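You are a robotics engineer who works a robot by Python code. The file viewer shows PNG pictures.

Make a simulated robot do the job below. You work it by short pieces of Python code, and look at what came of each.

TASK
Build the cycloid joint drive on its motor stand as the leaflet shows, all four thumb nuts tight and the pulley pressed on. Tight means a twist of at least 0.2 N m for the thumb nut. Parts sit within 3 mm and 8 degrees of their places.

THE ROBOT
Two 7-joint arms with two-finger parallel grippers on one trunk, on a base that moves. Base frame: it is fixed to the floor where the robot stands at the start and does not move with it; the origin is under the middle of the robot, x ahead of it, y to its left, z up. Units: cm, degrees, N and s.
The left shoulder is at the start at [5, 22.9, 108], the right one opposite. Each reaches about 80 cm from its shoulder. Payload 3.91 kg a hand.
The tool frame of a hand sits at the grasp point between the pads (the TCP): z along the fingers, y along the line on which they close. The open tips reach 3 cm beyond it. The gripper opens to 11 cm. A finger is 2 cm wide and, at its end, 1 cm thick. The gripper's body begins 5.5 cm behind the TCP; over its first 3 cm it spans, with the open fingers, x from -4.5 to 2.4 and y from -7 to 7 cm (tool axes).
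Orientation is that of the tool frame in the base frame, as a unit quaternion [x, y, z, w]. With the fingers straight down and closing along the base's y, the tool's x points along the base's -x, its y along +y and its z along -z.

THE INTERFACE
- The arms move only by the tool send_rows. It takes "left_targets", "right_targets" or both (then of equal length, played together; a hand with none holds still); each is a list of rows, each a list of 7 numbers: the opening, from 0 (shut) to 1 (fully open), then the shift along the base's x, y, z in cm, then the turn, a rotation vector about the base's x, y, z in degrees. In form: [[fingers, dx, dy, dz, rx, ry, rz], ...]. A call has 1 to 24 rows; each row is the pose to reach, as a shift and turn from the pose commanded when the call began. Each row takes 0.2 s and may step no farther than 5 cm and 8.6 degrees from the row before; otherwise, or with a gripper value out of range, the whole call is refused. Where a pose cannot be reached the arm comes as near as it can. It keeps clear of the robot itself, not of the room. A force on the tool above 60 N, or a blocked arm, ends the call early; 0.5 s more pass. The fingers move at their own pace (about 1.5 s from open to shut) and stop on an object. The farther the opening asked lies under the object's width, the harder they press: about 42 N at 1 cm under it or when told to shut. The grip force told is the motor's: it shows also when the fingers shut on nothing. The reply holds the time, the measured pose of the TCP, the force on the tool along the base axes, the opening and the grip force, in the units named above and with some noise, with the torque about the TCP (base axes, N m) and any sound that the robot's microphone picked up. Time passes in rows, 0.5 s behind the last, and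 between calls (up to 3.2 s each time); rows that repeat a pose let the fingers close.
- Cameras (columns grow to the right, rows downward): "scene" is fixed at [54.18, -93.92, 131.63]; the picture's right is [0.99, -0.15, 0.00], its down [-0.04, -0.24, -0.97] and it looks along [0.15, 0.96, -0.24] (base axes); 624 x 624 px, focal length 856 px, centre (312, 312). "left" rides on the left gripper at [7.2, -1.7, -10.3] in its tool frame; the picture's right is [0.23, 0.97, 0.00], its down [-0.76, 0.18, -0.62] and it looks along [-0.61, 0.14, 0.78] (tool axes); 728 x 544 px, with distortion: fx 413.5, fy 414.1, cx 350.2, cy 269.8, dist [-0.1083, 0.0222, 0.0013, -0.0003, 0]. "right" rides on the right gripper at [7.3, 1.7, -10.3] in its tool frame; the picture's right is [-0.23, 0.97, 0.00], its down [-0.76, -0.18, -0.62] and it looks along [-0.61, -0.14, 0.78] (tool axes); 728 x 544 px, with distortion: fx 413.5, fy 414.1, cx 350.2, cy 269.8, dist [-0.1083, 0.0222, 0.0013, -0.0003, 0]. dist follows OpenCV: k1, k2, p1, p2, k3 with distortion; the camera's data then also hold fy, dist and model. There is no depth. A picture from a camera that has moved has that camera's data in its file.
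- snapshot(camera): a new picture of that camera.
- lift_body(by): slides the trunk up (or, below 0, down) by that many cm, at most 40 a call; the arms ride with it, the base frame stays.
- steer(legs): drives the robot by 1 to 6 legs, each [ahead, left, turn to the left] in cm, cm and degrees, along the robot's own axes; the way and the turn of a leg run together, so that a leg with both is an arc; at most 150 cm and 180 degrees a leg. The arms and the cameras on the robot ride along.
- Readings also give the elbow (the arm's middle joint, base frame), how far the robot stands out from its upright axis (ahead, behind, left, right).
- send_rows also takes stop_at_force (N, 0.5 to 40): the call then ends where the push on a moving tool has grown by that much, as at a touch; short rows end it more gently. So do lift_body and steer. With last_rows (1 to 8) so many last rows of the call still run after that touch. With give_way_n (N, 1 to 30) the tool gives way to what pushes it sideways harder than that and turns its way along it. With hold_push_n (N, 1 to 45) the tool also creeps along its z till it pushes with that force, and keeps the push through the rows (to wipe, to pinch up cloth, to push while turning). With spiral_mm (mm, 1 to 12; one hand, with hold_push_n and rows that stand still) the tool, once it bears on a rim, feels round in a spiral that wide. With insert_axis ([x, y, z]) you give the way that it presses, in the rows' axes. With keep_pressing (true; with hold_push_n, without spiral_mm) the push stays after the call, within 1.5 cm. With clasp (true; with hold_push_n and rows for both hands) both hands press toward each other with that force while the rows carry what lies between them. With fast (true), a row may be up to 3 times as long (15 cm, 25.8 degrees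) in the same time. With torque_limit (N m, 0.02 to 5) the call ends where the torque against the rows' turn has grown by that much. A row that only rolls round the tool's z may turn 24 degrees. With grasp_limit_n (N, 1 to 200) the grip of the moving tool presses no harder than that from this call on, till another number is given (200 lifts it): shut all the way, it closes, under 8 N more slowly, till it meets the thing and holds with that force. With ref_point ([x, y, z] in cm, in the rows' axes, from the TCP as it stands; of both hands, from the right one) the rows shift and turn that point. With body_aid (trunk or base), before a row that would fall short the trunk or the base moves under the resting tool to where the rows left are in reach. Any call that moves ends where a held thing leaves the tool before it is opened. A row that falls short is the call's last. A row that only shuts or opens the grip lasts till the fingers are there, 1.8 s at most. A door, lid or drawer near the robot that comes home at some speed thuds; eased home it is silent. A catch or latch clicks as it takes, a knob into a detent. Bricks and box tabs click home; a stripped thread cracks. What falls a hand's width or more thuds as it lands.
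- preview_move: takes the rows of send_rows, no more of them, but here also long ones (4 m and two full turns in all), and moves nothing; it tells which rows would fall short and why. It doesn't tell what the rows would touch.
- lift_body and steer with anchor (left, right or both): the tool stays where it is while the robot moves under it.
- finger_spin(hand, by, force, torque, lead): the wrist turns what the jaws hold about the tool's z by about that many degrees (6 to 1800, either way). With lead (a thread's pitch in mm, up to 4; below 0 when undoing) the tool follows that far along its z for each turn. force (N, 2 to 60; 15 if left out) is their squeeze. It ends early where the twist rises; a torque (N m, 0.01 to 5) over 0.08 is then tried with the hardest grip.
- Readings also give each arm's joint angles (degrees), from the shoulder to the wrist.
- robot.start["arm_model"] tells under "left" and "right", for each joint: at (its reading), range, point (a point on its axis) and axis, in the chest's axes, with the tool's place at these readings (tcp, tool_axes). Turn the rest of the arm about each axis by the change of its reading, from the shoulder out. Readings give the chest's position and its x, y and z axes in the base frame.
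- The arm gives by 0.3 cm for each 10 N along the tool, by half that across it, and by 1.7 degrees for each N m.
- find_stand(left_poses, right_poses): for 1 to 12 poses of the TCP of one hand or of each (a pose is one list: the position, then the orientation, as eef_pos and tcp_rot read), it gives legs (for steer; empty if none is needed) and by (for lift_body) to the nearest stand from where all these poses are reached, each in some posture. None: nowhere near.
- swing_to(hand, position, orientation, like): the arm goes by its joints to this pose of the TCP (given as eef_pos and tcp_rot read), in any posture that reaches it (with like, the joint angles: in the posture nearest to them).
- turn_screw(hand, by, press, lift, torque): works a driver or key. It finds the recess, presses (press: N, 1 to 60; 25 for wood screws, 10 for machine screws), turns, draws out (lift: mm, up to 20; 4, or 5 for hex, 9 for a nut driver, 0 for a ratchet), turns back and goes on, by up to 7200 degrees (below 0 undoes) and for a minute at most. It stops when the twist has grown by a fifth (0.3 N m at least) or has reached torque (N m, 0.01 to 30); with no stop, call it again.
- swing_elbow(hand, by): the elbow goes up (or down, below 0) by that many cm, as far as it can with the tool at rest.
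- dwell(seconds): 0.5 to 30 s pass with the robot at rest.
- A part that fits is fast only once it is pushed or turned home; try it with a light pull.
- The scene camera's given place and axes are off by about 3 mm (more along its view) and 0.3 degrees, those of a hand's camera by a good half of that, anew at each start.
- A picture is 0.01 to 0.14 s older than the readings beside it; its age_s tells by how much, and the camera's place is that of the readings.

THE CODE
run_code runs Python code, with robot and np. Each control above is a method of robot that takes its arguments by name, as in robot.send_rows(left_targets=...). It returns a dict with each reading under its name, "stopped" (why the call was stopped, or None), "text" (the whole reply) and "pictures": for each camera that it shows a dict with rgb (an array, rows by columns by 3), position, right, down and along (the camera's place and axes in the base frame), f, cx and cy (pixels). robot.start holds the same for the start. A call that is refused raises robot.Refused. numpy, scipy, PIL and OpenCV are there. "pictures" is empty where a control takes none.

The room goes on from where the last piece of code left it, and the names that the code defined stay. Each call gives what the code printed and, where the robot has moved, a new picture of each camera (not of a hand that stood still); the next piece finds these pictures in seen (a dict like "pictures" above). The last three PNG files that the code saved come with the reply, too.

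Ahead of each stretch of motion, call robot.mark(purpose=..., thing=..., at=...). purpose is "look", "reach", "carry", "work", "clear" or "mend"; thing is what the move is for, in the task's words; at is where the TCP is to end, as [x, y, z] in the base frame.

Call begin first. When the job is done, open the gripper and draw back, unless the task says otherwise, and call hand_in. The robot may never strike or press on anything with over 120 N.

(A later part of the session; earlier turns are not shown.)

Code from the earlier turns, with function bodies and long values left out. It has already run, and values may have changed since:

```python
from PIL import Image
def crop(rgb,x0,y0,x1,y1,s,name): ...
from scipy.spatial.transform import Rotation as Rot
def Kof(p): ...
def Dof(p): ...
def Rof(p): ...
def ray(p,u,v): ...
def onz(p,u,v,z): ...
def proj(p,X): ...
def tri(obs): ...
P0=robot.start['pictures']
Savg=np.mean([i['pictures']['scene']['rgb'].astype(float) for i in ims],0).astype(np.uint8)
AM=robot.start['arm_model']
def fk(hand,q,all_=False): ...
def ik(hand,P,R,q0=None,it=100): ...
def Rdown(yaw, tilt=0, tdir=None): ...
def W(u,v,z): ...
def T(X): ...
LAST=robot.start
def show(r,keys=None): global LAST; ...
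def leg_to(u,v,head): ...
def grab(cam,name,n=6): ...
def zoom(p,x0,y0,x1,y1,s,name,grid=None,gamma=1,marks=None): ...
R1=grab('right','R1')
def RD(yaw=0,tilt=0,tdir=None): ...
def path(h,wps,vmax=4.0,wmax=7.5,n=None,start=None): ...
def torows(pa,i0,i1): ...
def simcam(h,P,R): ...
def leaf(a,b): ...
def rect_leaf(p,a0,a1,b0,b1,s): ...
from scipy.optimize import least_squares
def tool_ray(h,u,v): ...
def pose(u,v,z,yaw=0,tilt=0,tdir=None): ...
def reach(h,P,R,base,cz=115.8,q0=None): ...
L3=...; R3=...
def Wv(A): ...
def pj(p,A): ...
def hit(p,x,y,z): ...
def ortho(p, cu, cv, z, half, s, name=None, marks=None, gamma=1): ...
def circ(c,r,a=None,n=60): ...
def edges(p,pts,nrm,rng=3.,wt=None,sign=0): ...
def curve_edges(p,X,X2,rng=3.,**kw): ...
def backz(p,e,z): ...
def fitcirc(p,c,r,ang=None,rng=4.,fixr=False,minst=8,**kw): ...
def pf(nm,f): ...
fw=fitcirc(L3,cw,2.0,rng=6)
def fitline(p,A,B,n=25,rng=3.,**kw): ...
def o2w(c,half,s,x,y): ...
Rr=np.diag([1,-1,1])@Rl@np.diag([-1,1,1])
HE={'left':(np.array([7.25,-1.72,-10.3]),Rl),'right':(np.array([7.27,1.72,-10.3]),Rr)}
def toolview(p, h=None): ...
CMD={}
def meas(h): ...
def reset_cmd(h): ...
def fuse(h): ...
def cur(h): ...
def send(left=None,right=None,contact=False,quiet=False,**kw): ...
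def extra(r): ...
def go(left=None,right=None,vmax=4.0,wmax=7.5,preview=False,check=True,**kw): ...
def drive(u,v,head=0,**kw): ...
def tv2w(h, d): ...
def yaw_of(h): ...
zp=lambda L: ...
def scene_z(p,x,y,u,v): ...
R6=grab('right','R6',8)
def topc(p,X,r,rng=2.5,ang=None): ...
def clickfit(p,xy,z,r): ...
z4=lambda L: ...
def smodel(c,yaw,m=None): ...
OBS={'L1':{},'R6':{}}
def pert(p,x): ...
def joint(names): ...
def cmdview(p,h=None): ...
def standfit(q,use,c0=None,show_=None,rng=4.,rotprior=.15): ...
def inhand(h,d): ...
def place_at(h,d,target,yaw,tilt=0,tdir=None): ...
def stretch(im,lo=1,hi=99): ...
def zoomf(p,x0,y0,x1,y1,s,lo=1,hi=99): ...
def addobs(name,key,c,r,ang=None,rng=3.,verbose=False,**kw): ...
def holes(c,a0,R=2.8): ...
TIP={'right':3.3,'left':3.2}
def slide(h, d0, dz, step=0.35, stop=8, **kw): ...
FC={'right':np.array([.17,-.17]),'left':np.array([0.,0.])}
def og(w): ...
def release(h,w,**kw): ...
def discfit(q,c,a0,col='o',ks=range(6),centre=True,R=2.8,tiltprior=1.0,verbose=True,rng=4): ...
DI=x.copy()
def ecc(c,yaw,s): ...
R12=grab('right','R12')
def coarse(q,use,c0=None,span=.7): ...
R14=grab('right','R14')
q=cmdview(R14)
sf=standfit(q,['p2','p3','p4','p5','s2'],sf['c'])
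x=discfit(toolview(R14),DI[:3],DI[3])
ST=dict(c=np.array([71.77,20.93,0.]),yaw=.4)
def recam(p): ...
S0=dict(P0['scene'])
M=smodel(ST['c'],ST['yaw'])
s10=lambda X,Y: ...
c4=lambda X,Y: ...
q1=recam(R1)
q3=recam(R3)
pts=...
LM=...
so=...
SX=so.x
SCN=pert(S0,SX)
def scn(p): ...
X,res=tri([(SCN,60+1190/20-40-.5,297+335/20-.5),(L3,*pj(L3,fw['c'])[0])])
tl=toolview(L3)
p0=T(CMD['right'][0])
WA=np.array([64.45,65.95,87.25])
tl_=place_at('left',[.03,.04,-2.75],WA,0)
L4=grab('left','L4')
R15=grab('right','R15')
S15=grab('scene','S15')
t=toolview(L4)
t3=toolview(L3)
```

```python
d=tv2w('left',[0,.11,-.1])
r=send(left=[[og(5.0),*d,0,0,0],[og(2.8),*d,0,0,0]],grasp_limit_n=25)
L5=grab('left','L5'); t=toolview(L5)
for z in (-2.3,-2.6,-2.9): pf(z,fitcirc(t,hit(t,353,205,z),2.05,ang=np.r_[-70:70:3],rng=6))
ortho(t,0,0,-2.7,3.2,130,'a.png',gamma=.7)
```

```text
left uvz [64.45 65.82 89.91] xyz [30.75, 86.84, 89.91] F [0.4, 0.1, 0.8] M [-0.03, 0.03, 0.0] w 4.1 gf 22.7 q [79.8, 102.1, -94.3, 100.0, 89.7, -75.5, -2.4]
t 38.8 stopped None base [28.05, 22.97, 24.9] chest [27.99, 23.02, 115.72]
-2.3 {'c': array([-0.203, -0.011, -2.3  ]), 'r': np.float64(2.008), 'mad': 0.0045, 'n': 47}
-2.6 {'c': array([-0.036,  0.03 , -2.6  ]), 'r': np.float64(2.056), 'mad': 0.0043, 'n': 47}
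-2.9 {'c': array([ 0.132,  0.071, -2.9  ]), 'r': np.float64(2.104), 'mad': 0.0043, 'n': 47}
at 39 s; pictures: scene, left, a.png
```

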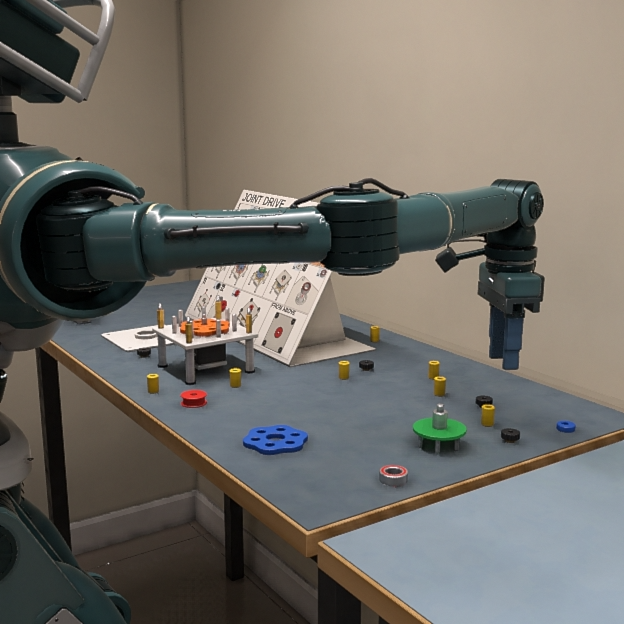

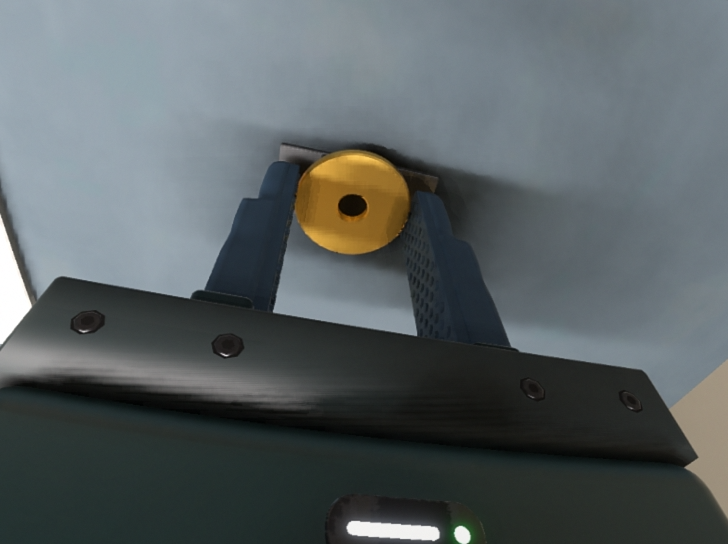

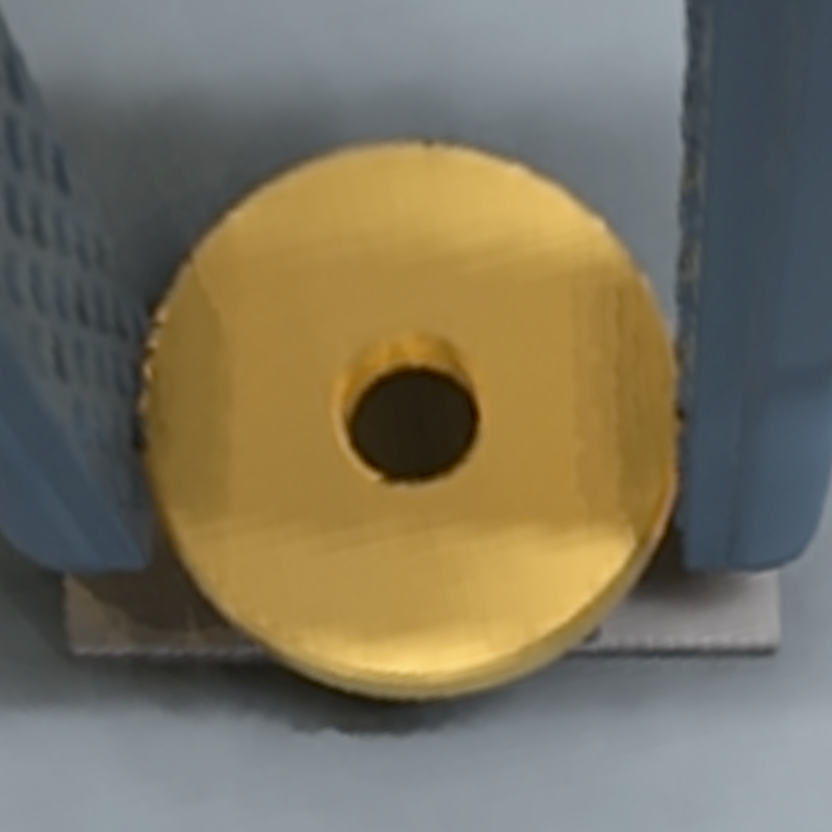

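```python
WH=np.array([.12,.07,-3.2]); p0=T(CMD['left'][0])
tg=place_at('left',WH,[ST['c'][0],ST['c'][1],96.3],0); g=T(tg[0])
robot.mark(purpose='carry',thing='washer',at=list(tg[0]-[0,0,2.7]))
r=go(left=[(W(p0[0],p0[1],92.5),RD(0)),(W(67,50,100),RD(0)),(W(71,28,102),RD(0)),(W(g[0],g[1]+1,101),RD(0)),tg])
L6=grab('left','L6'); q=cmdview(L6); use=['p0','p3','p4','p5','p6','s2','s3','s0']
sf=standfit(q,use,coarse(q,use)); t=toolview(L6); pf('w',fitcirc(t,[.13,.07,-2.87],2.1,ang=np.r_[-70:70:3],rng=3)); print(inhand('left',WH))
zoom(L6,100,0,580,340,2.5,'a.png',marks=pj(q,list(sf['M'].values())))
```

```text
left uvz [71.66 20.71 99.82] xyz [56.28, 48.96, 99.82] F [-0.5, 0.1, 0.3] M [0.0, -0.02, 0.0] w 4.1 gf 22.3 q [90.2, 39.0, -83.9, 120.7, 93.3, -95.3, 81.6]
t 42.3 stopped None base [28.05, 22.97, 24.9] chest [28.09, 23.02, 115.56]
stand [ 7.1748e+01  2.1057e+01 -2.8000e-02] yaw 0.3 tilt [-0.02  0.  ] {'p0': [0.1, -0.3], 'p4': [-0.1, 0.1], 'p5': [0.2, 0.2], 'p6': [-0.1, 0.0], 's2': [-0.0, -0.1]}
w {'c': array([ 0.154,  0.041, -2.87 ]), 'r': np.float64(2.075), 'mad': 0.0105, 'n': 47}
[71.7777859  20.86812021 96.43337059]
at 42 s; pictures: scene, left, a.png
```

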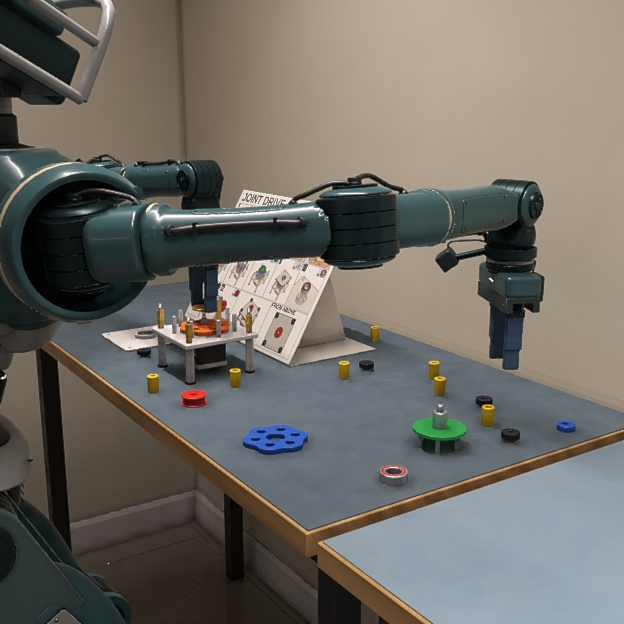

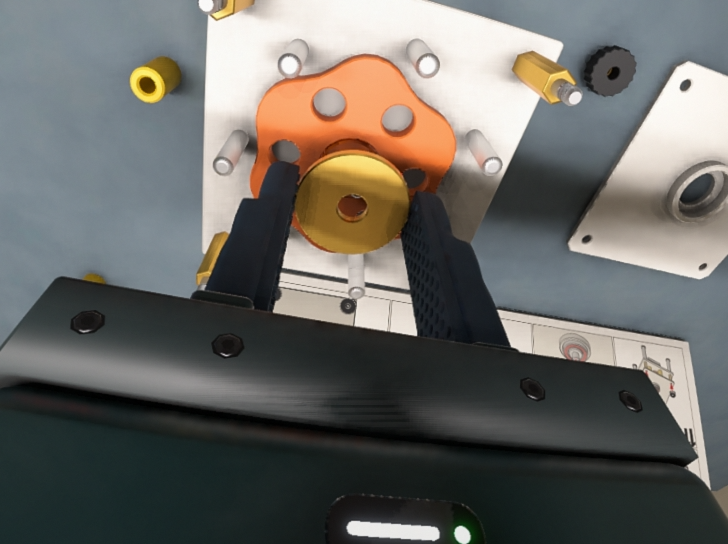

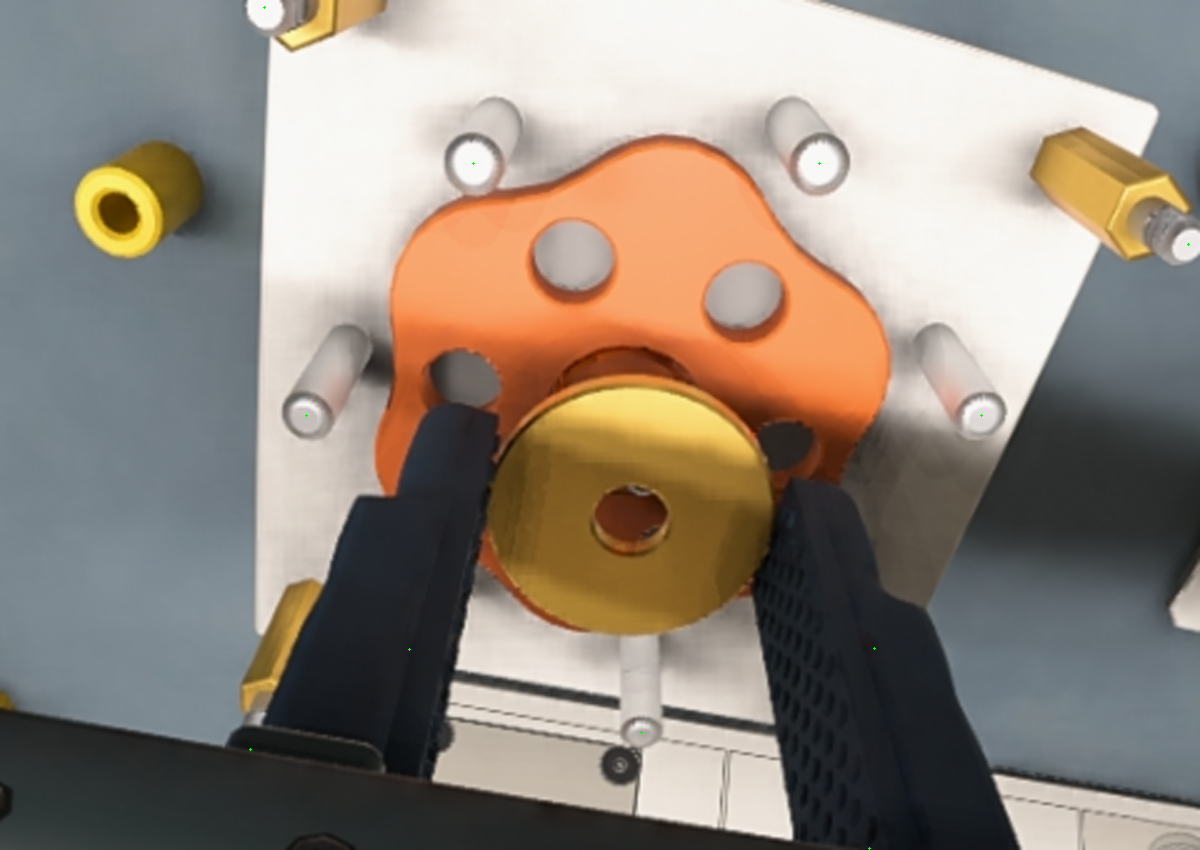

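```python
robot.mark(purpose='work',thing='washer',at=list(CMD['left'][0]-[0,0,2.85]))
r=slide('left',[-.03,.19,-.3],2.9,step=.36,stop=6)
L7=grab('left','L7'); q=cmdview(L7); use=['p0','p4','p5','p6','s2','s3']
sf=standfit(q,use,coarse(q,use)); t=toolview(L7); pf('w',fitcirc(t,[.13,.07,-2.87],2.1,ang=np.r_[-70:70:3],rng=3)); print(inhand('left',WH))
zoom(L7,230,70,490,300,4,'a.png')
```

```text
left uvz [71.61 21.   97.1 ] xyz [56.11, 49.2, 97.1] F [0.1, 0.1, 0.8] M [-0.01, 0.02, 0.01] w 4.1 gf 22.3 q [87.1, 39.6, -85.9, 121.2, 89.2, -93.1, 81.2]
t 44.9 stopped stopped in row 10 (left hand): the force on the tool changed by as much as was asked; the commanded pose now lies on the row's line, as far along as the tool got base [28.05, 22.97, 24.9] chest [28.08, 23.02, 115.55]
stand [71.746 21.045  0.189] yaw 0.34 tilt [-0.05 -0.08] {'p0': [0.4, -0.3], 'p4': [-0.2, -0.2], 'p5': [0.2, 0.2], 'p6': [-0.1, 0.2], 's2': [-0.0, -0.0], 's3': [-0.1, -0.0]}
w {'c': array([ 0.085,  0.057, -2.87 ]), 'r': np.float64(2.136), 'mad': 0.0054, 'n': 47}
[71.73554339 21.07069817 93.90021062]
at 45 s; pictures: scene, left, a.png
```

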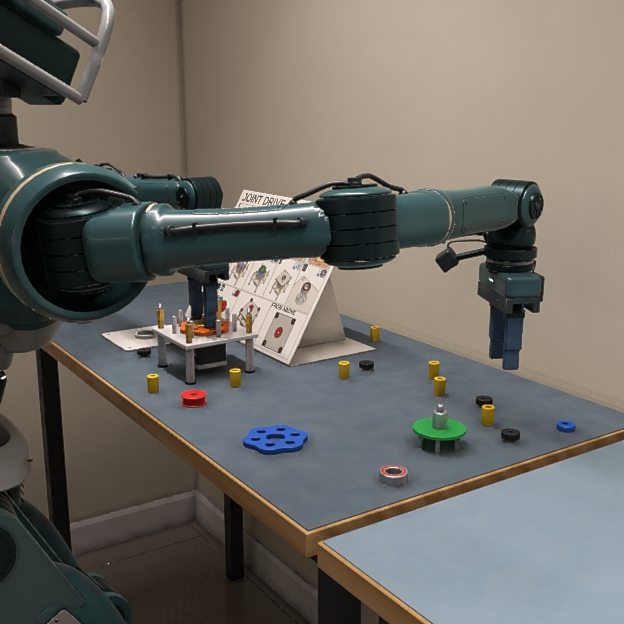

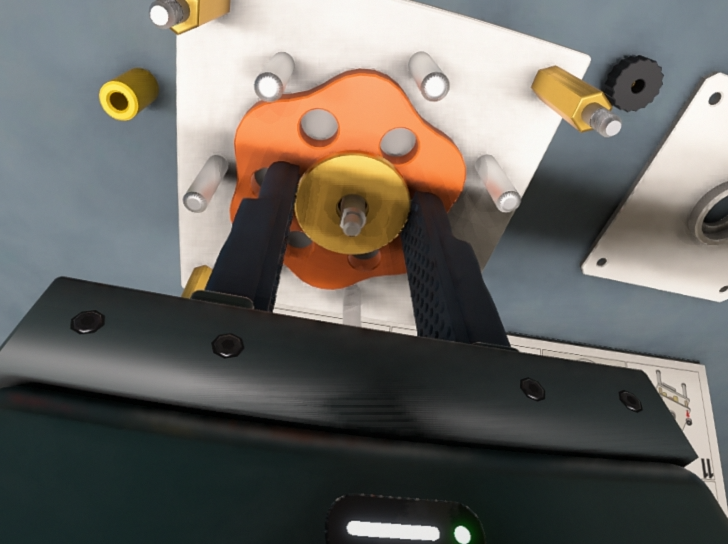

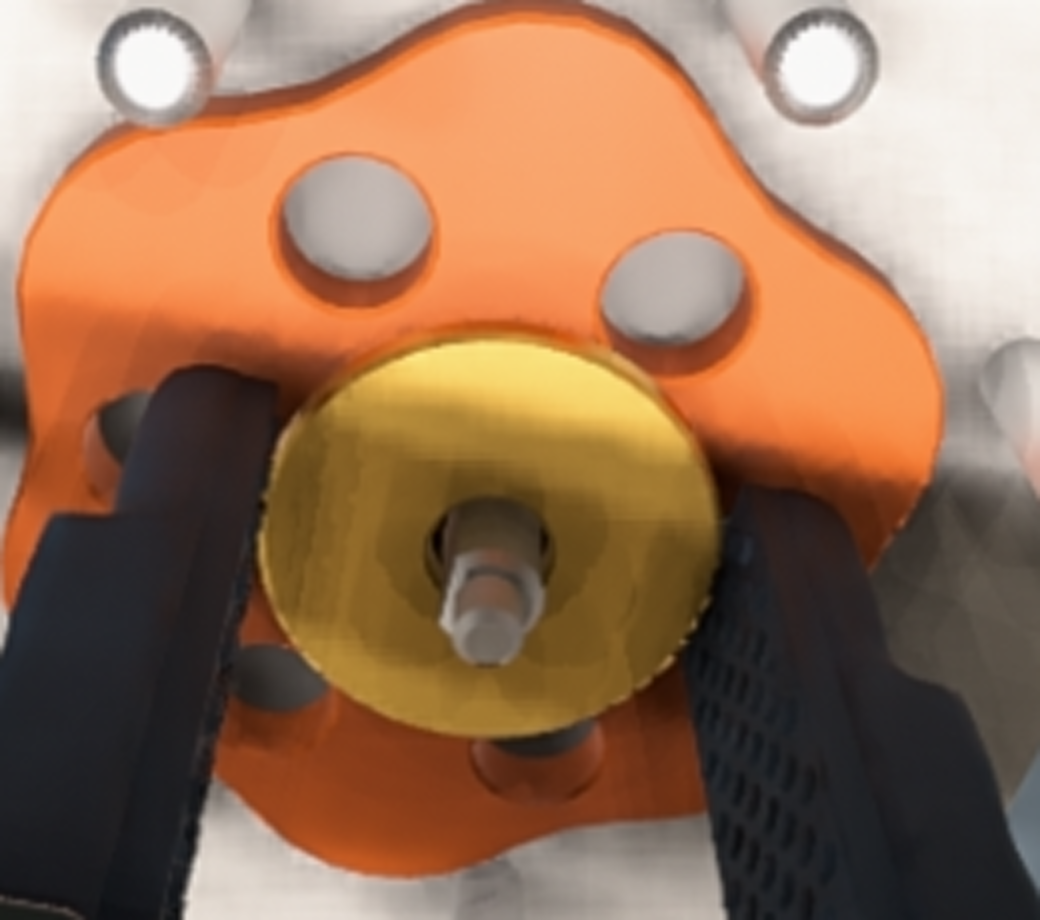

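```python
b5=lambda X,Y:(X/5+50-.5,Y/5+270-.5)
PARTS=dict(r1=hit(SCN,*b5(514,527),88.4),r2=hit(SCN,*b5(926,500),88.4),r3=hit(SCN,*c4(496,211),88.4),r4=hit(SCN,*c4(619,67),88.4),r5=hit(SCN,*c4(856,210),88.4),r6=hit(SCN,*c4(880,273),88.4),r7=hit(SCN,*c4(1073,388),88.4),
  nut3=hit(SCN,*c4(586,211),87),pulley=hit(SCN,*b5(718,621),87.4))
for k,v in PARTS.items(): print(k,v.round(2))
q=recam(R15)
for k,(xy,z) in dict(nut1=((296,145),87),nut2=((538,111),87),r7=((405,110),88.4),bcam=((377,258),86.5)).items(): print(k,hit(q,*xy,z).round(2))
q=recam(R12); print('r1',hit(q,177,248,88.4).round(2),'pulley',hit(q,268,318,87.4).round(2),'nut3',hit(q,685,252,87).round(2))
def ik(hand,P,R,q0=None):
    m=AM[hand]; rg=np.array(m['range']); q0=np.clip(np.array(LAST[hand+'_joint angles'] if q0 is None else q0,float),rg[:,0]+3,rg[:,1]-3)
    def res(q):
        p,r=fk(hand,q); return np.r_[P-p,20*Rot.from_matrix(R@r.T).as_rotvec(),(q-q0)*2e-3]
    so=least_squares(res,q0,bounds=(rg[:,0]+2,rg[:,1]-2),max_nfev=60); return so.x,np.linalg.norm(so.fun[:6])
rp=[pose(101.6,-32.2,89.1,-25),pose(101.6,-32.2,94,-25),pose(65.1,-13.6,89.1,-45),pose(65.1,-13.6,96,-45),pose(101.3,-4.6,90,0),pose(71.8,21,97,-60),pose(71.8,21,103,-60),pose(71.8,26,99,0),pose(66.2,26.5,101,0)]
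for base in [(40,1,0),(40.5,3,0),(40,3,-5),(39,3,8)]:
    print(base)
    for p_ in rp:
        qq,e=reach('right',np.array(p_[:3]),Rot.from_quat(p_[3:]).as_matrix(),base); print('  ',T(p_[:3]).round(0),qq.round(0),round(e,1))
print(robot.find_stand(right_poses=rp)['text'])
print(robot.find_stand(right_poses=rp[:4]+rp[5:7])['text'])
```

```text
r1 [59.59 15.26 88.4 ]
r2 [71.85 10.38 88.4 ]
r3 [88.8  3.7 88.4]
r4 [107.18  19.26  88.4 ]
r5 [101.33  -4.57  88.4 ]
r6 [ 96.61 -11.37  88.4 ]
r7 [ 93.64 -24.95  88.4 ]
nut3 [94.61  5.17 87.  ]
pulley [62.28  6.08 87.4 ]
nut1 [ 92.25 -30.91  87.  ]
nut2 [ 98.83 -19.03  87.  ]
r7 [ 93.95 -24.82  88.4 ]
bcam [101.87 -32.14  86.5 ]
r1 [59.15 14.88 88.4 ] pulley [62.45  6.39 87.4 ] nut3 [94.91  5.57 87.  ]
(40, 1, 0)
   [102. -32.  89.] [  86.   32.  -99.   44.  -84.   79. -143.] 0.0
   [102. -32.  94.] [  91.   33.  -99.   47.  -84.   84. -142.] 0.0
   [ 65. -14.  89.] [  75.   47.  -96.  142. -109.   88.  -40.] 0.4
   [ 65. -14.  96.] [ 88.  46. -90. 142. -90.  91. -39.] 1.4
   [101.  -5.  90.] [  86.    0.  -99.   36.  -85.   81. -145.] 0.0
   [72. 21. 97.] [ 96. -21. -95.  76. -83.  85. -24.] 0.0
   [ 72.  21. 103.] [109. -21. -95.  75. -70.  83. -26.] 0.0
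   [72. 26. 99.] [ 94. -21. -90.  75. -86.  83. -84.] 3.5
   [ 66.  27. 101.] [100. -21. -90.  83. -80.  79. -76.] 4.3
(40.5, 3, 0)
   [102. -32.  89.] [  86.   34.  -99.   45.  -84.   79. -145.] 0.0
   [102. -32.  94.] [  91.   35.  -99.   47.  -84.   84. -143.] 0.0
   [ 65. -14.  89.] [  70.   52.  -91.  142. -108.   90.  -45.] 1.2
   [ 65. -14.  96.] [ 82.  51. -84. 142. -89.  95. -44.] 2.2
   [101.  -5.  90.] [  86.    6.  -99.   43.  -85.   81. -143.] 0.0
   [72. 21. 97.] [ 99. -18. -97.  82. -80.  81. -22.] 0.0
   [ 72.  21. 103.] [110. -17. -96.  81. -69.  81. -25.] 0.0
   [72. 26. 99.] [ 95. -21. -90.  76. -86.  85. -83.] 2.1
   [ 66.  27. 101.] [101. -21. -90.  85. -80.  81. -74.] 3.0
(40, 3, -5)
   [102. -32.  89.] [  85.   19.  -98.   26.  -83.   81. -153.] 0.0
   [102. -32.  94.] [  89.   21.  -98.   31.  -83.   85. -151.] 0.0
   [ 65. -14.  89.] [  79.   47.  -99.  141. -108.   85.  -45.] 0.0
   [ 65. -14.  96.] [ 94.  47. -96. 142. -90.  86. -45.] 0.4
   [101.  -5.  90.] [  85.  -10.  -99.   20.  -84.   82. -155.] 0.0
   [72. 21. 97.] [ 90. -21. -90.  79. -90.  89. -25.] 0.5
   [ 72.  21. 103.] [104. -21. -90.  77. -76.  87. -27.] 0.5
   [72. 26. 99.] [ 95. -21. -90.  78. -86.  81. -86.] 4.1
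   [ 66.  27. 101.] [101. -21. -90.  87. -80.  77. -78.] 4.8
(39, 3, 8)
   [102. -32.  89.] [  86.   47. -100.   52.  -84.   78. -142.] 0.0
   [102. -32.  94.] [  92.   48. -100.   54.  -84.   84. -141.] 0.0
   [ 65. -14.  89.] [  60.   60.  -80.  142. -108.   93.  -47.] 2.5
   [ 65. -14.  96.] [ 70.  59. -72. 142. -89. 101. -45.] 3.5
   [101.  -5.  90.] [  87.   19.  -99.   53.  -86.   80. -138.] 0.0
   [72. 21. 97.] [ 99.  -8. -98.  87. -80.  81. -18.] 0.0
   [ 72.  21. 103.] [110.  -8. -98.  86. -69.  81. -21.] 0.0
   [72. 26. 99.] [ 99. -17. -95.  73. -80.  86. -82.] 0.0
   [ 66.  27. 101.] [103. -20. -93.  79. -77.  85. -73.] 0.0
legs: None
by: None
legs: [[-7.5, -30.0, 0.0], [0.0, 0.0, 60.0]]
by: 10.0
at 45 s; pictures: scene
```

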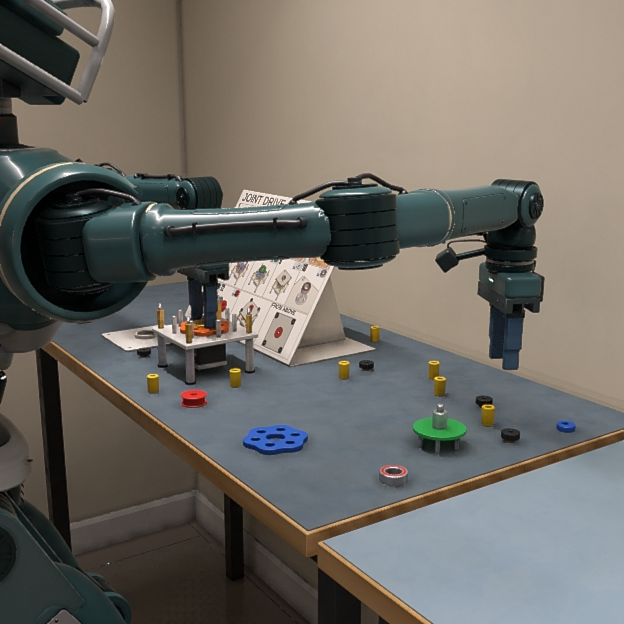

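```python
rp=[pose(101.7,-32.2,89.1,-25),pose(101.7,-32.2,93,-25),pose(65.1,-13.6,89.1,-45),pose(65.1,-13.6,92,-45),pose(68,-8,97,-45),pose(101.3,-4.6,89.8,0),pose(71.8,21,97,-60),pose(71.8,21,103,-60),pose(71.8,26,99,0),pose(66.2,26.5,101,0),pose(71.1,-32,89.2,-20),pose(66.2,15.4,101,0)]
lp=[pose(59.5,15.1,89.8,-30),pose(59.5,15.1,94,-30),pose(62.4,6.2,89.2,-30),pose(71.8,21,103,0),pose(66.2,26.5,101,0),pose(66,33.5,89.2,0),pose(72,42,89.2,0)]
for base,cz in [((39,3,8),124),((38.5,4,10),126),((38,6,12),126),((37.5,5,15),126)]:
    print(base,cz)
    for h,pp in (('right',rp),('left',lp)):
        o=[reach(h,np.array(p_[:3]),Rot.from_quat(p_[3:]).as_matrix(),base,cz,q0=[90,40,-90,90,-85,85,-90] if h=='right' else [90,40,-85,120,90,-90,60]) for p_ in pp]
        print('  ',h,[(round(float(e),1),int(qq[3]),int(qq[1])) for qq,e in o])
```

```text
(39, 3, 8) 124
   right [(0.0, 42, 41), (0.0, 47, 44), (0.0, 140, 60), (0.7, 141, 61), (0.0, 139, 48), (0.0, 44, 14), (0.0, 85, -7), (0.0, 86, -7), (0.0, 72, -17), (0.0, 79, -20), (0.0, 125, 92), (0.0, 106, 0)]
   left [(0.0, 135, 32), (0.0, 140, 32), (0.0, 120, 13), (0.0, 125, 43), (0.0, 137, 59), (0.0, 127, 68), (0.0, 109, 70)]
(38.5, 4, 10) 126
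   right [(0.0, 38, 42), (0.0, 44, 46), (0.0, 138, 64), (0.1, 141, 65), (0.0, 139, 53), (0.0, 43, 18), (0.0, 87, -3), (0.0, 90, -3), (0.0, 75, -13), (0.0, 82, -16), (0.0, 122, 93), (0.0, 109, 3)]
   left [(0.0, 130, 28), (0.0, 135, 28), (0.0, 115, 9), (0.0, 121, 38), (0.0, 134, 53), (0.0, 123, 61), (0.0, 106, 64)]
(38, 6, 12) 126
   right [(0.0, 35, 45), (0.0, 42, 49), (0.0, 139, 70), (0.5, 141, 73), (0.0, 141, 61), (0.0, 48, 24), (0.0, 93, 2), (0.0, 95, 2), (0.0, 82, -6), (0.0, 89, -10), (0.0, 120, 97), (0.0, 114, 9)]
   left [(0.0, 126, 22), (0.0, 131, 21), (0.0, 110, 4), (0.0, 117, 31), (0.0, 131, 46), (0.0, 121, 55), (0.0, 105, 58)]
(37.5, 5, 15) 126
   right [(0.0, 40, 50), (0.0, 46, 53), (0.0, 139, 72), (0.8, 141, 74), (0.1, 141, 62), (0.0, 50, 27), (0.0, 93, 4), (0.0, 95, 4), (0.0, 82, -5), (0.0, 88, -8), (0.0, 121, 100), (0.0, 114, 10)]
   left [(0.0, 124, 21), (0.0, 129, 21), (0.0, 109, 3), (0.0, 114, 29), (0.0, 127, 43), (0.0, 117, 52), (0.0, 100, 54)]
at 45 s; pictures: none, as the robot has not moved
```

```python
robot.mark(purpose='clear',thing='washer',at=list(CMD['left'][0]+[0,0,10]))
send(left=[[og(4.9),0,0,.03,0,0,0]],quiet=True)
r=robot.lift_body(by=10); show(r); reset_cmd('left'); reset_cmd('right')
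L8=grab('left','L8')
robot.mark(purpose='reach',thing='blue cam',at=list(W(101.8,-32.15,89.1)))
r=drive(38.4,4,10); print(r['stands out'])
```

```text
t 45.5 stopped None base [28.05, 22.97, 24.9] chest [28.09, 23.02, 115.56]
left uvz [ 71.72  21.01 106.87] xyz [56.21, 49.25, 106.87] F [-0.3, -0.4, 0.5] M [-0.02, 0.05, 0.03] w 4.89 gf 0.1 q [86.8, 39.7, -85.9, 121.2, 89.0, -93.0, 81.2]
right uvz [ 93.17 -28.1  109.12] xyz [96.34, 13.74, 109.12] F [0.2, 0.2, 0.6] M [-0.02, 0.03, -0.01] w 4.18 gf 0.0 q [96.9, 44.0, -98.5, 59.1, -83.5, 89.6, -140.3]
t 47.2 stopped None base [28.05, 22.97, 24.9] chest [28.04, 23.09, 125.7]
left uvz [ 72.35  22.04 106.88] xyz [56.35, 50.45, 106.88] F [0.0, -0.9, 0.1] M [-0.02, 0.0, 0.0] w 4.89 gf 0.1 q [86.9, 39.7, -85.9, 121.2, 89.0, -93.0, 81.2]
right uvz [101.97 -22.64 109.19] xyz [102.02, 22.4, 109.19] F [-0.4, -0.5, 0.2] M [0.01, 0.01, 0.01] w 4.18 gf 0.0 q [97.0, 44.0, -98.5, 59.0, -83.5, 89.6, -140.3]
t 48.7 stopped None base [33.36, 19.81, 34.8] chest [33.21, 19.74, 125.7]
[62.8, 29.5, 47.1, 49.2]
at 49 s; pictures: scene, right, left
```

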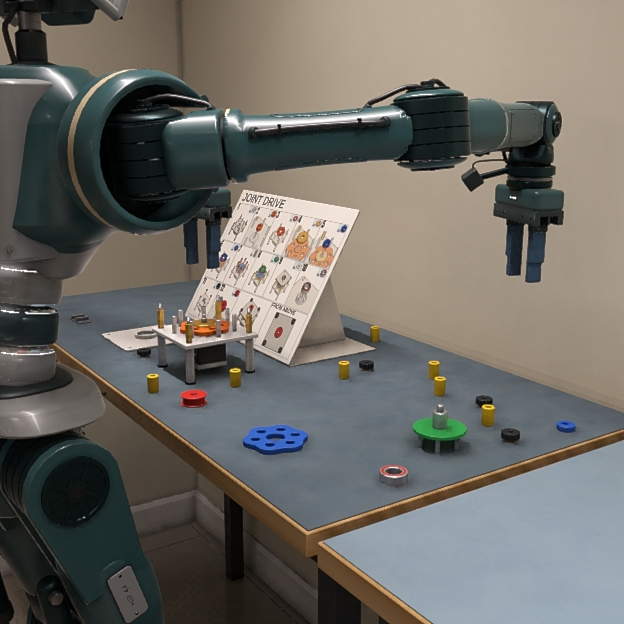

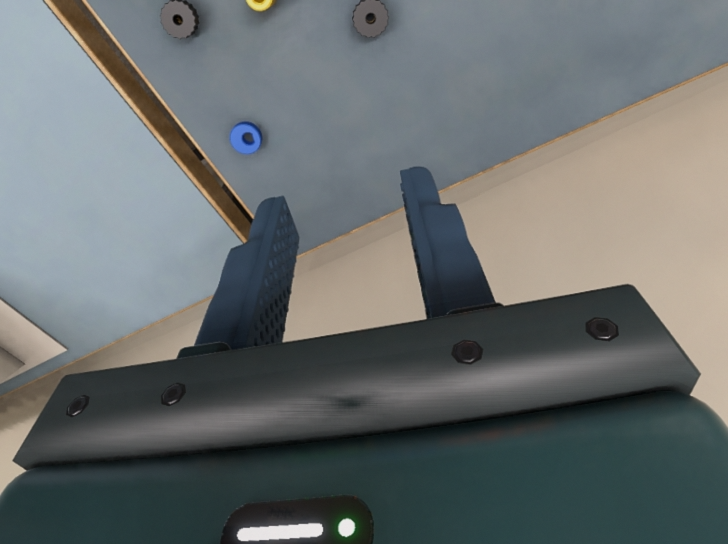

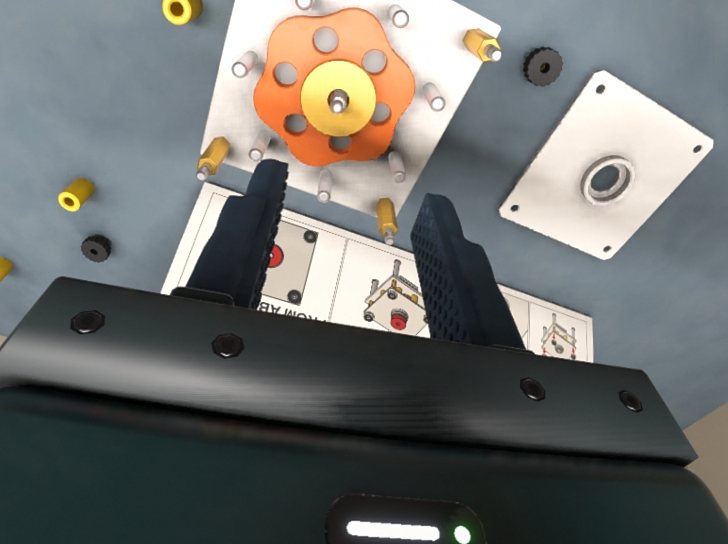

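```python
q=recam(L8); use=['p0','p1','p2','p3','p4','p5','p6','s2','s1','s0']; sf=standfit(q,use,coarse(q,use))
x=discfit(q,[*ecc(sf['c'],sf['yaw'],1),93.6+sf['c'][2]],-90,ks=[0,1,3,4,5],centre=False,tiltprior=.2,rng=2); print(ecc(sf['c'],sf['yaw'],1))
R16=grab('right','R16'); q=recam(R16); f=fitcirc(q,hit(q,246,138,86.5),1.28); pf('bcam',f)
BC=np.array([101.8,-32.15,86.5]); BC[:2]=(BC[:2]+f['c'][:2])/2
tg=place_at('right',[-.05,.01,-2.62],BC,-20)
r=go(right=[(tg[0]+[0,0,7],RD(-20),og(4.2)),(tg[0],tg[1],og(4.0))],left=[(W(64,43,106),RD(5),og(3.6))])
R17=grab('right','R17'); t=toolview(R17)
f=fitcirc(t,hit(t,349,205,-2.7),1.28,ang=np.r_[-75:75:4],rng=8); pf('far',f)
ortho(t,0,0,-2.62,2.6,160,'a.png',gamma=.7)
```

```text
stand [7.1813e+01 2.1007e+01 3.5000e-02] yaw 0.31 tilt [-0.02  0.01] {'p0': [-0.0, 0.1], 'p2': [0.1, -0.1], 'p3': [-0.1, 0.2], 'p4': [0.2, 0.1], 'p5': [0.2, -0.0], 'p6': [-0.0, -0.1], 's2': [-0.2, -0.0]}
disc [71.756 20.7   93.596] a0 -90.05 tilt [ 0.03 -0.04] {0: ([-0.2, 0.0], 0.695), 1: ([-0.9, -0.5], 0.714), 3: ([0.1, -0.3], 0.727), 4: ([0.3, 0.2], 0.706), 5: ([0.0, 0.3], 0.699)}
[71.81452342 20.70742815]
bcam {'c': array([101.965, -32.252,  86.5  ]), 'r': np.float64(1.251), 'mad': 0.0124, 'n': 72}
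left uvz [ 63.99  42.85 106.12] xyz [40.0, 65.81, 106.12] F [-0.9, -0.5, 0.0] M [0.02, -0.02, 0.02] w 3.65 gf 0.0 q [81.5, 85.6, -82.4, 130.7, 88.7, -89.6, 40.1]
right uvz [101.92 -32.27  89.06] xyz [106.03, 13.64, 89.06] F [0.4, 0.0, 0.2] M [0.03, -0.01, -0.03] w 4.07 gf 0.0 q [73.6, 41.6, -97.6, 36.6, -82.4, 69.1, -155.7]
t 50.6 stopped None base [33.39, 19.79, 34.8] chest [33.21, 19.71, 125.7]
far {'c': array([-0.078,  0.535, -2.7  ]), 'r': np.float64(0.873), 'mad': 0.0208, 'n': 28}
at 51 s; pictures: scene, right, left, a.png
```

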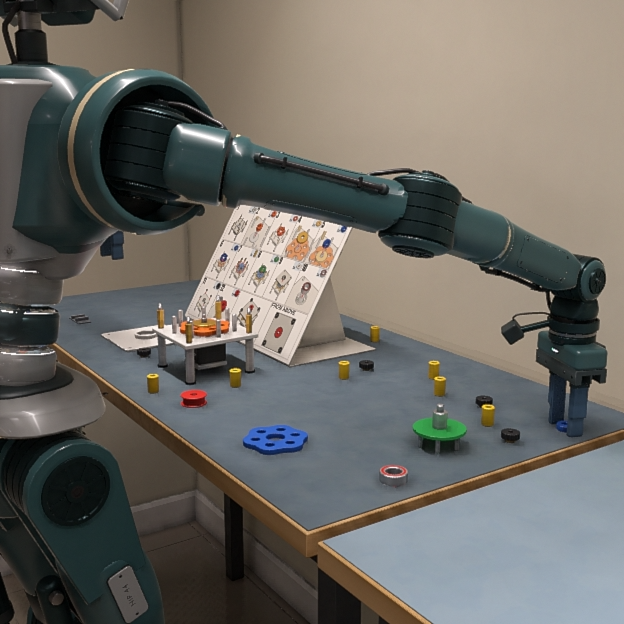

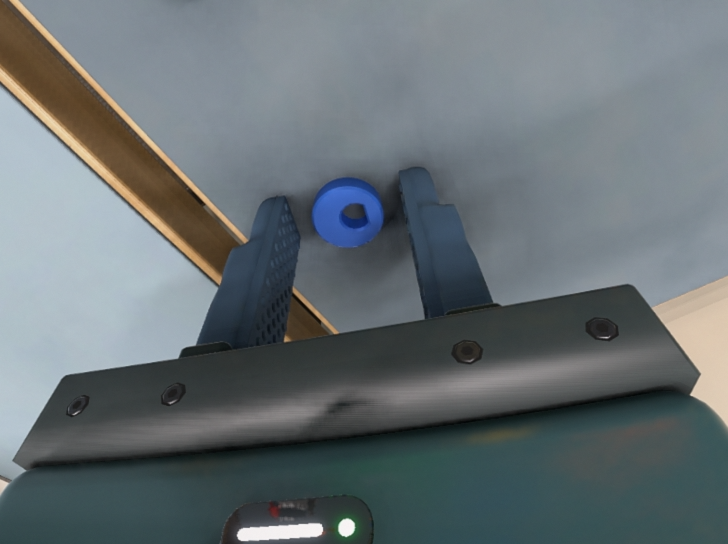

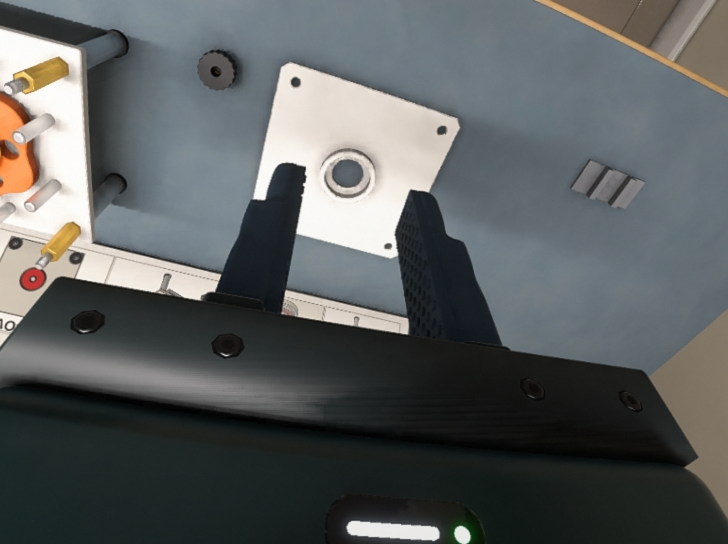

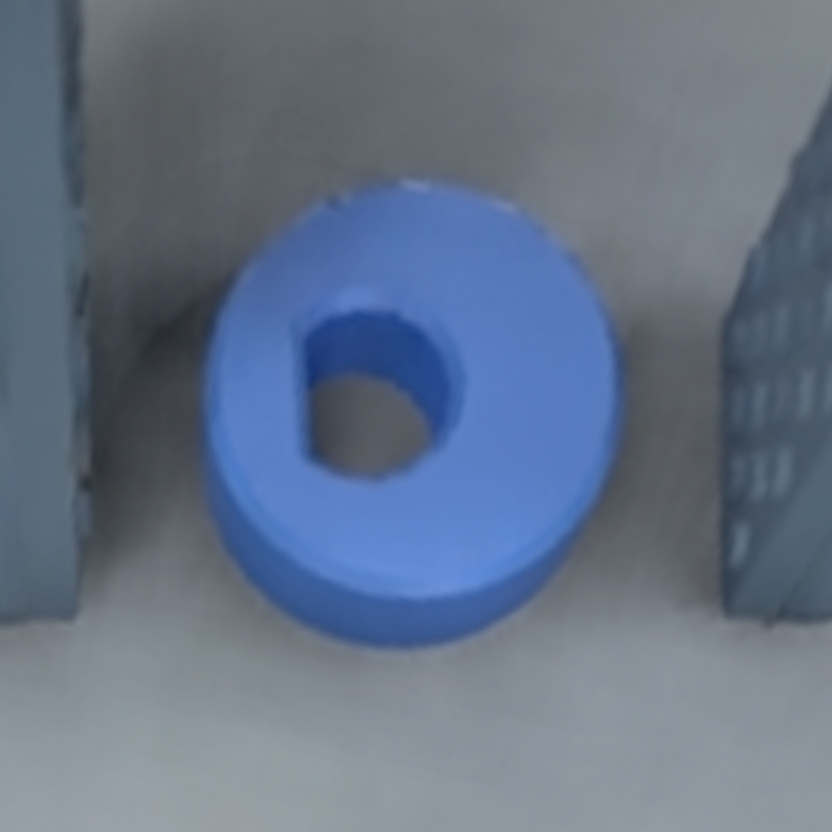

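```python
def camfit(t,c0,side,ztop=-2.6):
    f1=fitcirc(t,[c0[0],c0[1],ztop-.08],1.3,ang=np.r_[-58:58:3],rng=3); pf('far',f1)
    f2=fitcirc(t,[f1['c'][0],f1['c'][1],ztop-.72],1.3,ang=np.r_[130:230:3],rng=3,fixr=True); pf('near',f2)
    c=(f1['c']+f2['c'])/2
    fl=fitline(t,[c[0]-.3,c[1]+side*.64,ztop-.06],[c[0]+.3,c[1]+side*.64,ztop-.06],rng=2); pf('flat',fl)
    fh=fitcirc(t,[c[0],c[1]+side*.3,ztop-.05],.53,ang=np.r_[-side*90-120:-side*90+120:5],rng=1.5); pf('hole',fh)
    return c,fl,fh
c,fl,fh=camfit(t,[.17,0],1)
d=tv2w('right',[c[0]+.05,c[1]-.01,0])
r=send(right=[[og(3.6),*d,0,0,0],[0,*d,0,0,0]],grasp_limit_n=30)
R18=grab('right','R18'); t=toolview(R18); c,fl,fh=camfit(t,[-.05,0],1)
ortho(t,0,0,-2.62,2.6,160,'a.png',gamma=.7)
```

```text
far {'c': array([ 0.24 ,  0.004, -2.68 ]), 'r': np.float64(1.265), 'mad': 0.0078, 'n': 39}
near {'c': array([ 0.166,  0.01 , -3.32 ]), 'r': 1.3, 'mad': 0.0012, 'n': 34}
flat {'A': array([-0.097,  0.677, -2.66 ]), 'B': array([ 0.503,  0.702, -2.66 ]), 'ang': 2.37, 'mad': 0.003}
hole {'c': array([ 0.148,  0.306, -2.65 ]), 'r': np.float64(0.533), 'mad': 0.0056, 'n': 48}
right uvz [102.08 -32.23  89.09] xyz [106.16, 13.75, 89.09] F [0.2, 0.3, -0.1] M [0.04, 0.0, -0.01] w 2.46 gf 25.3 q [73.6, 40.8, -97.4, 34.9, -82.1, 69.4, -156.6]
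t 52.1 stopped None base [33.39, 19.79, 34.8] chest [33.21, 19.72, 125.7]
far {'c': array([-0.07 ,  0.032, -2.68 ]), 'r': np.float64(1.338), 'mad': 0.0168, 'n': 39}
near {'c': array([-0.047,  0.013, -3.32 ]), 'r': 1.3, 'mad': 0.0018, 'n': 34}
flat {'A': array([-0.359,  0.671, -2.66 ]), 'B': array([ 0.241,  0.706, -2.66 ]), 'ang': 3.32, 'mad': 0.0065}
hole {'c': array([-0.073,  0.31 , -2.65 ]), 'r': np.float64(0.53), 'mad': 0.0079, 'n': 47}
at 52 s; pictures: scene, right, a.png
```

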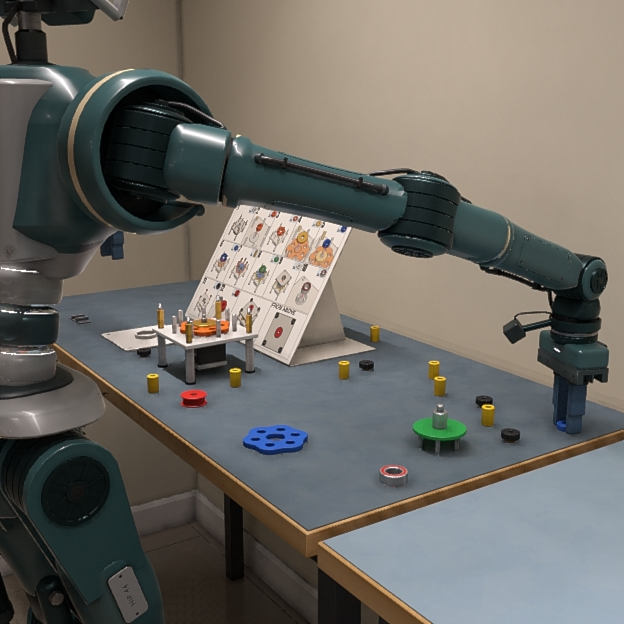

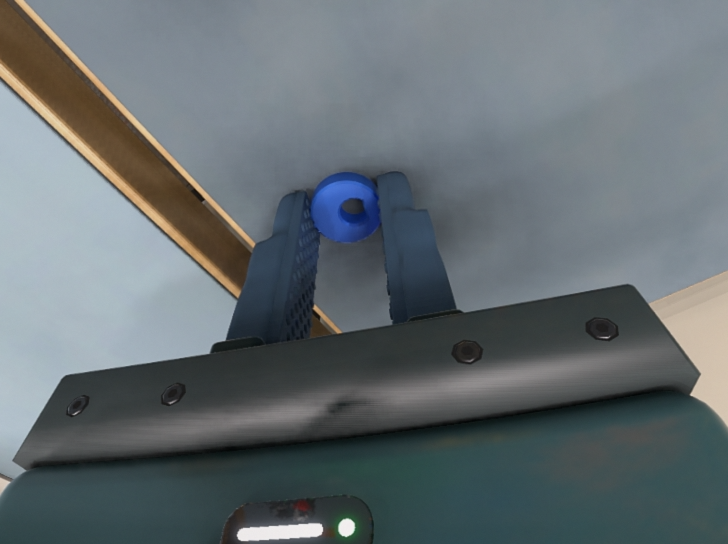

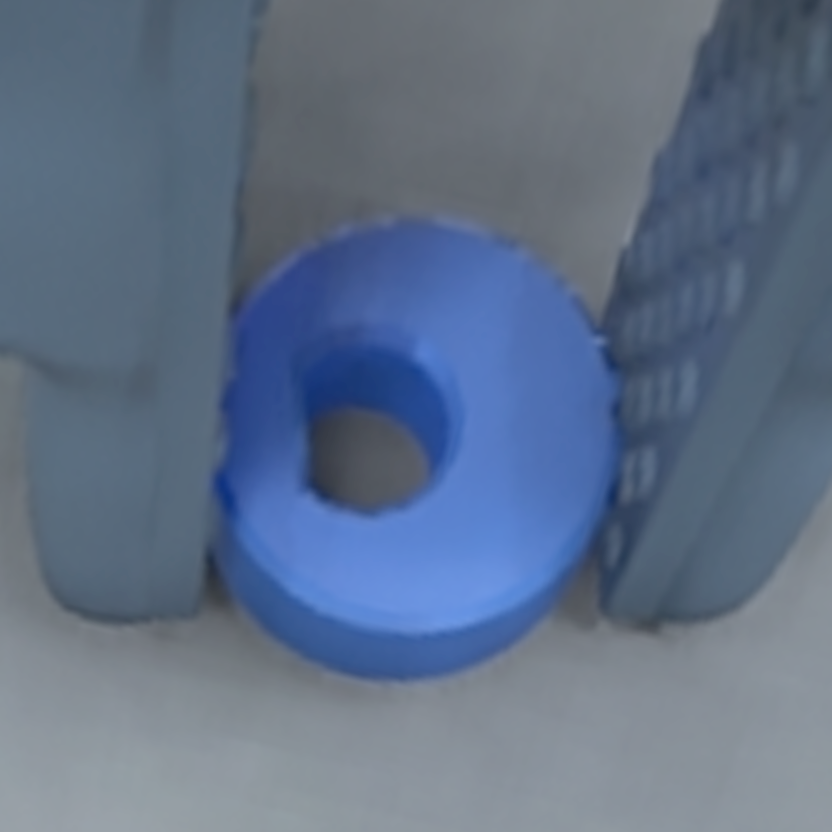

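```python
HB=np.array([-.06,.31,-3.4]); YB=-182.5; p0=T(CMD['right'][0])
tg=place_at('right',HB,[ST['c'][0],ST['c'][1],96.3],YB); g=T(tg[0])
robot.mark(purpose='carry',thing='blue cam',at=list(tg[0]-[0,0,2.3]))
r=go(right=[(W(p0[0]-.5,p0[1]+.3,93),RD(-24)),(W(90,-17,100),RD(-80)),(W(76,6,102.5),RD(-145)),(W(g[0]+.3,g[1]-3,102),RD(-178)),tg])
R19=grab('right','R19'); q=cmdview(R19); use=['p0','p1','p2','p3','p4','s0','s1']
sf=standfit(q,use,coarse(q,use)); print(inhand('right',HB),yaw_of('right'))
zoom(R19,100,0,580,340,2.5,'a.png',marks=pj(q,list(sf['M'].values())))
```

```text
right uvz [71.83 21.17 99.79] xyz [56.24, 49.45, 99.79] F [0.1, 0.5, 0.1] M [-0.01, 0.01, 0.03] w 2.46 gf 25.1 q [86.4, -4.4, -98.9, 88.4, -93.5, 81.1, 106.0]
t 57.4 stopped None base [33.39, 19.79, 34.8] chest [33.15, 19.8, 125.51]
stand [7.1656e+01 2.0878e+01 6.2000e-02] yaw 0.4 tilt [0.1  0.04] {'p0': [0.2, 0.3], 'p2': [-0.4, -0.8], 'p3': [-0.3, -0.5], 's1': [0.1, 0.1]}
[71.82680048 20.90175006 96.34560243] 177.3704955960193
at 57 s; pictures: scene, right, a.png
```

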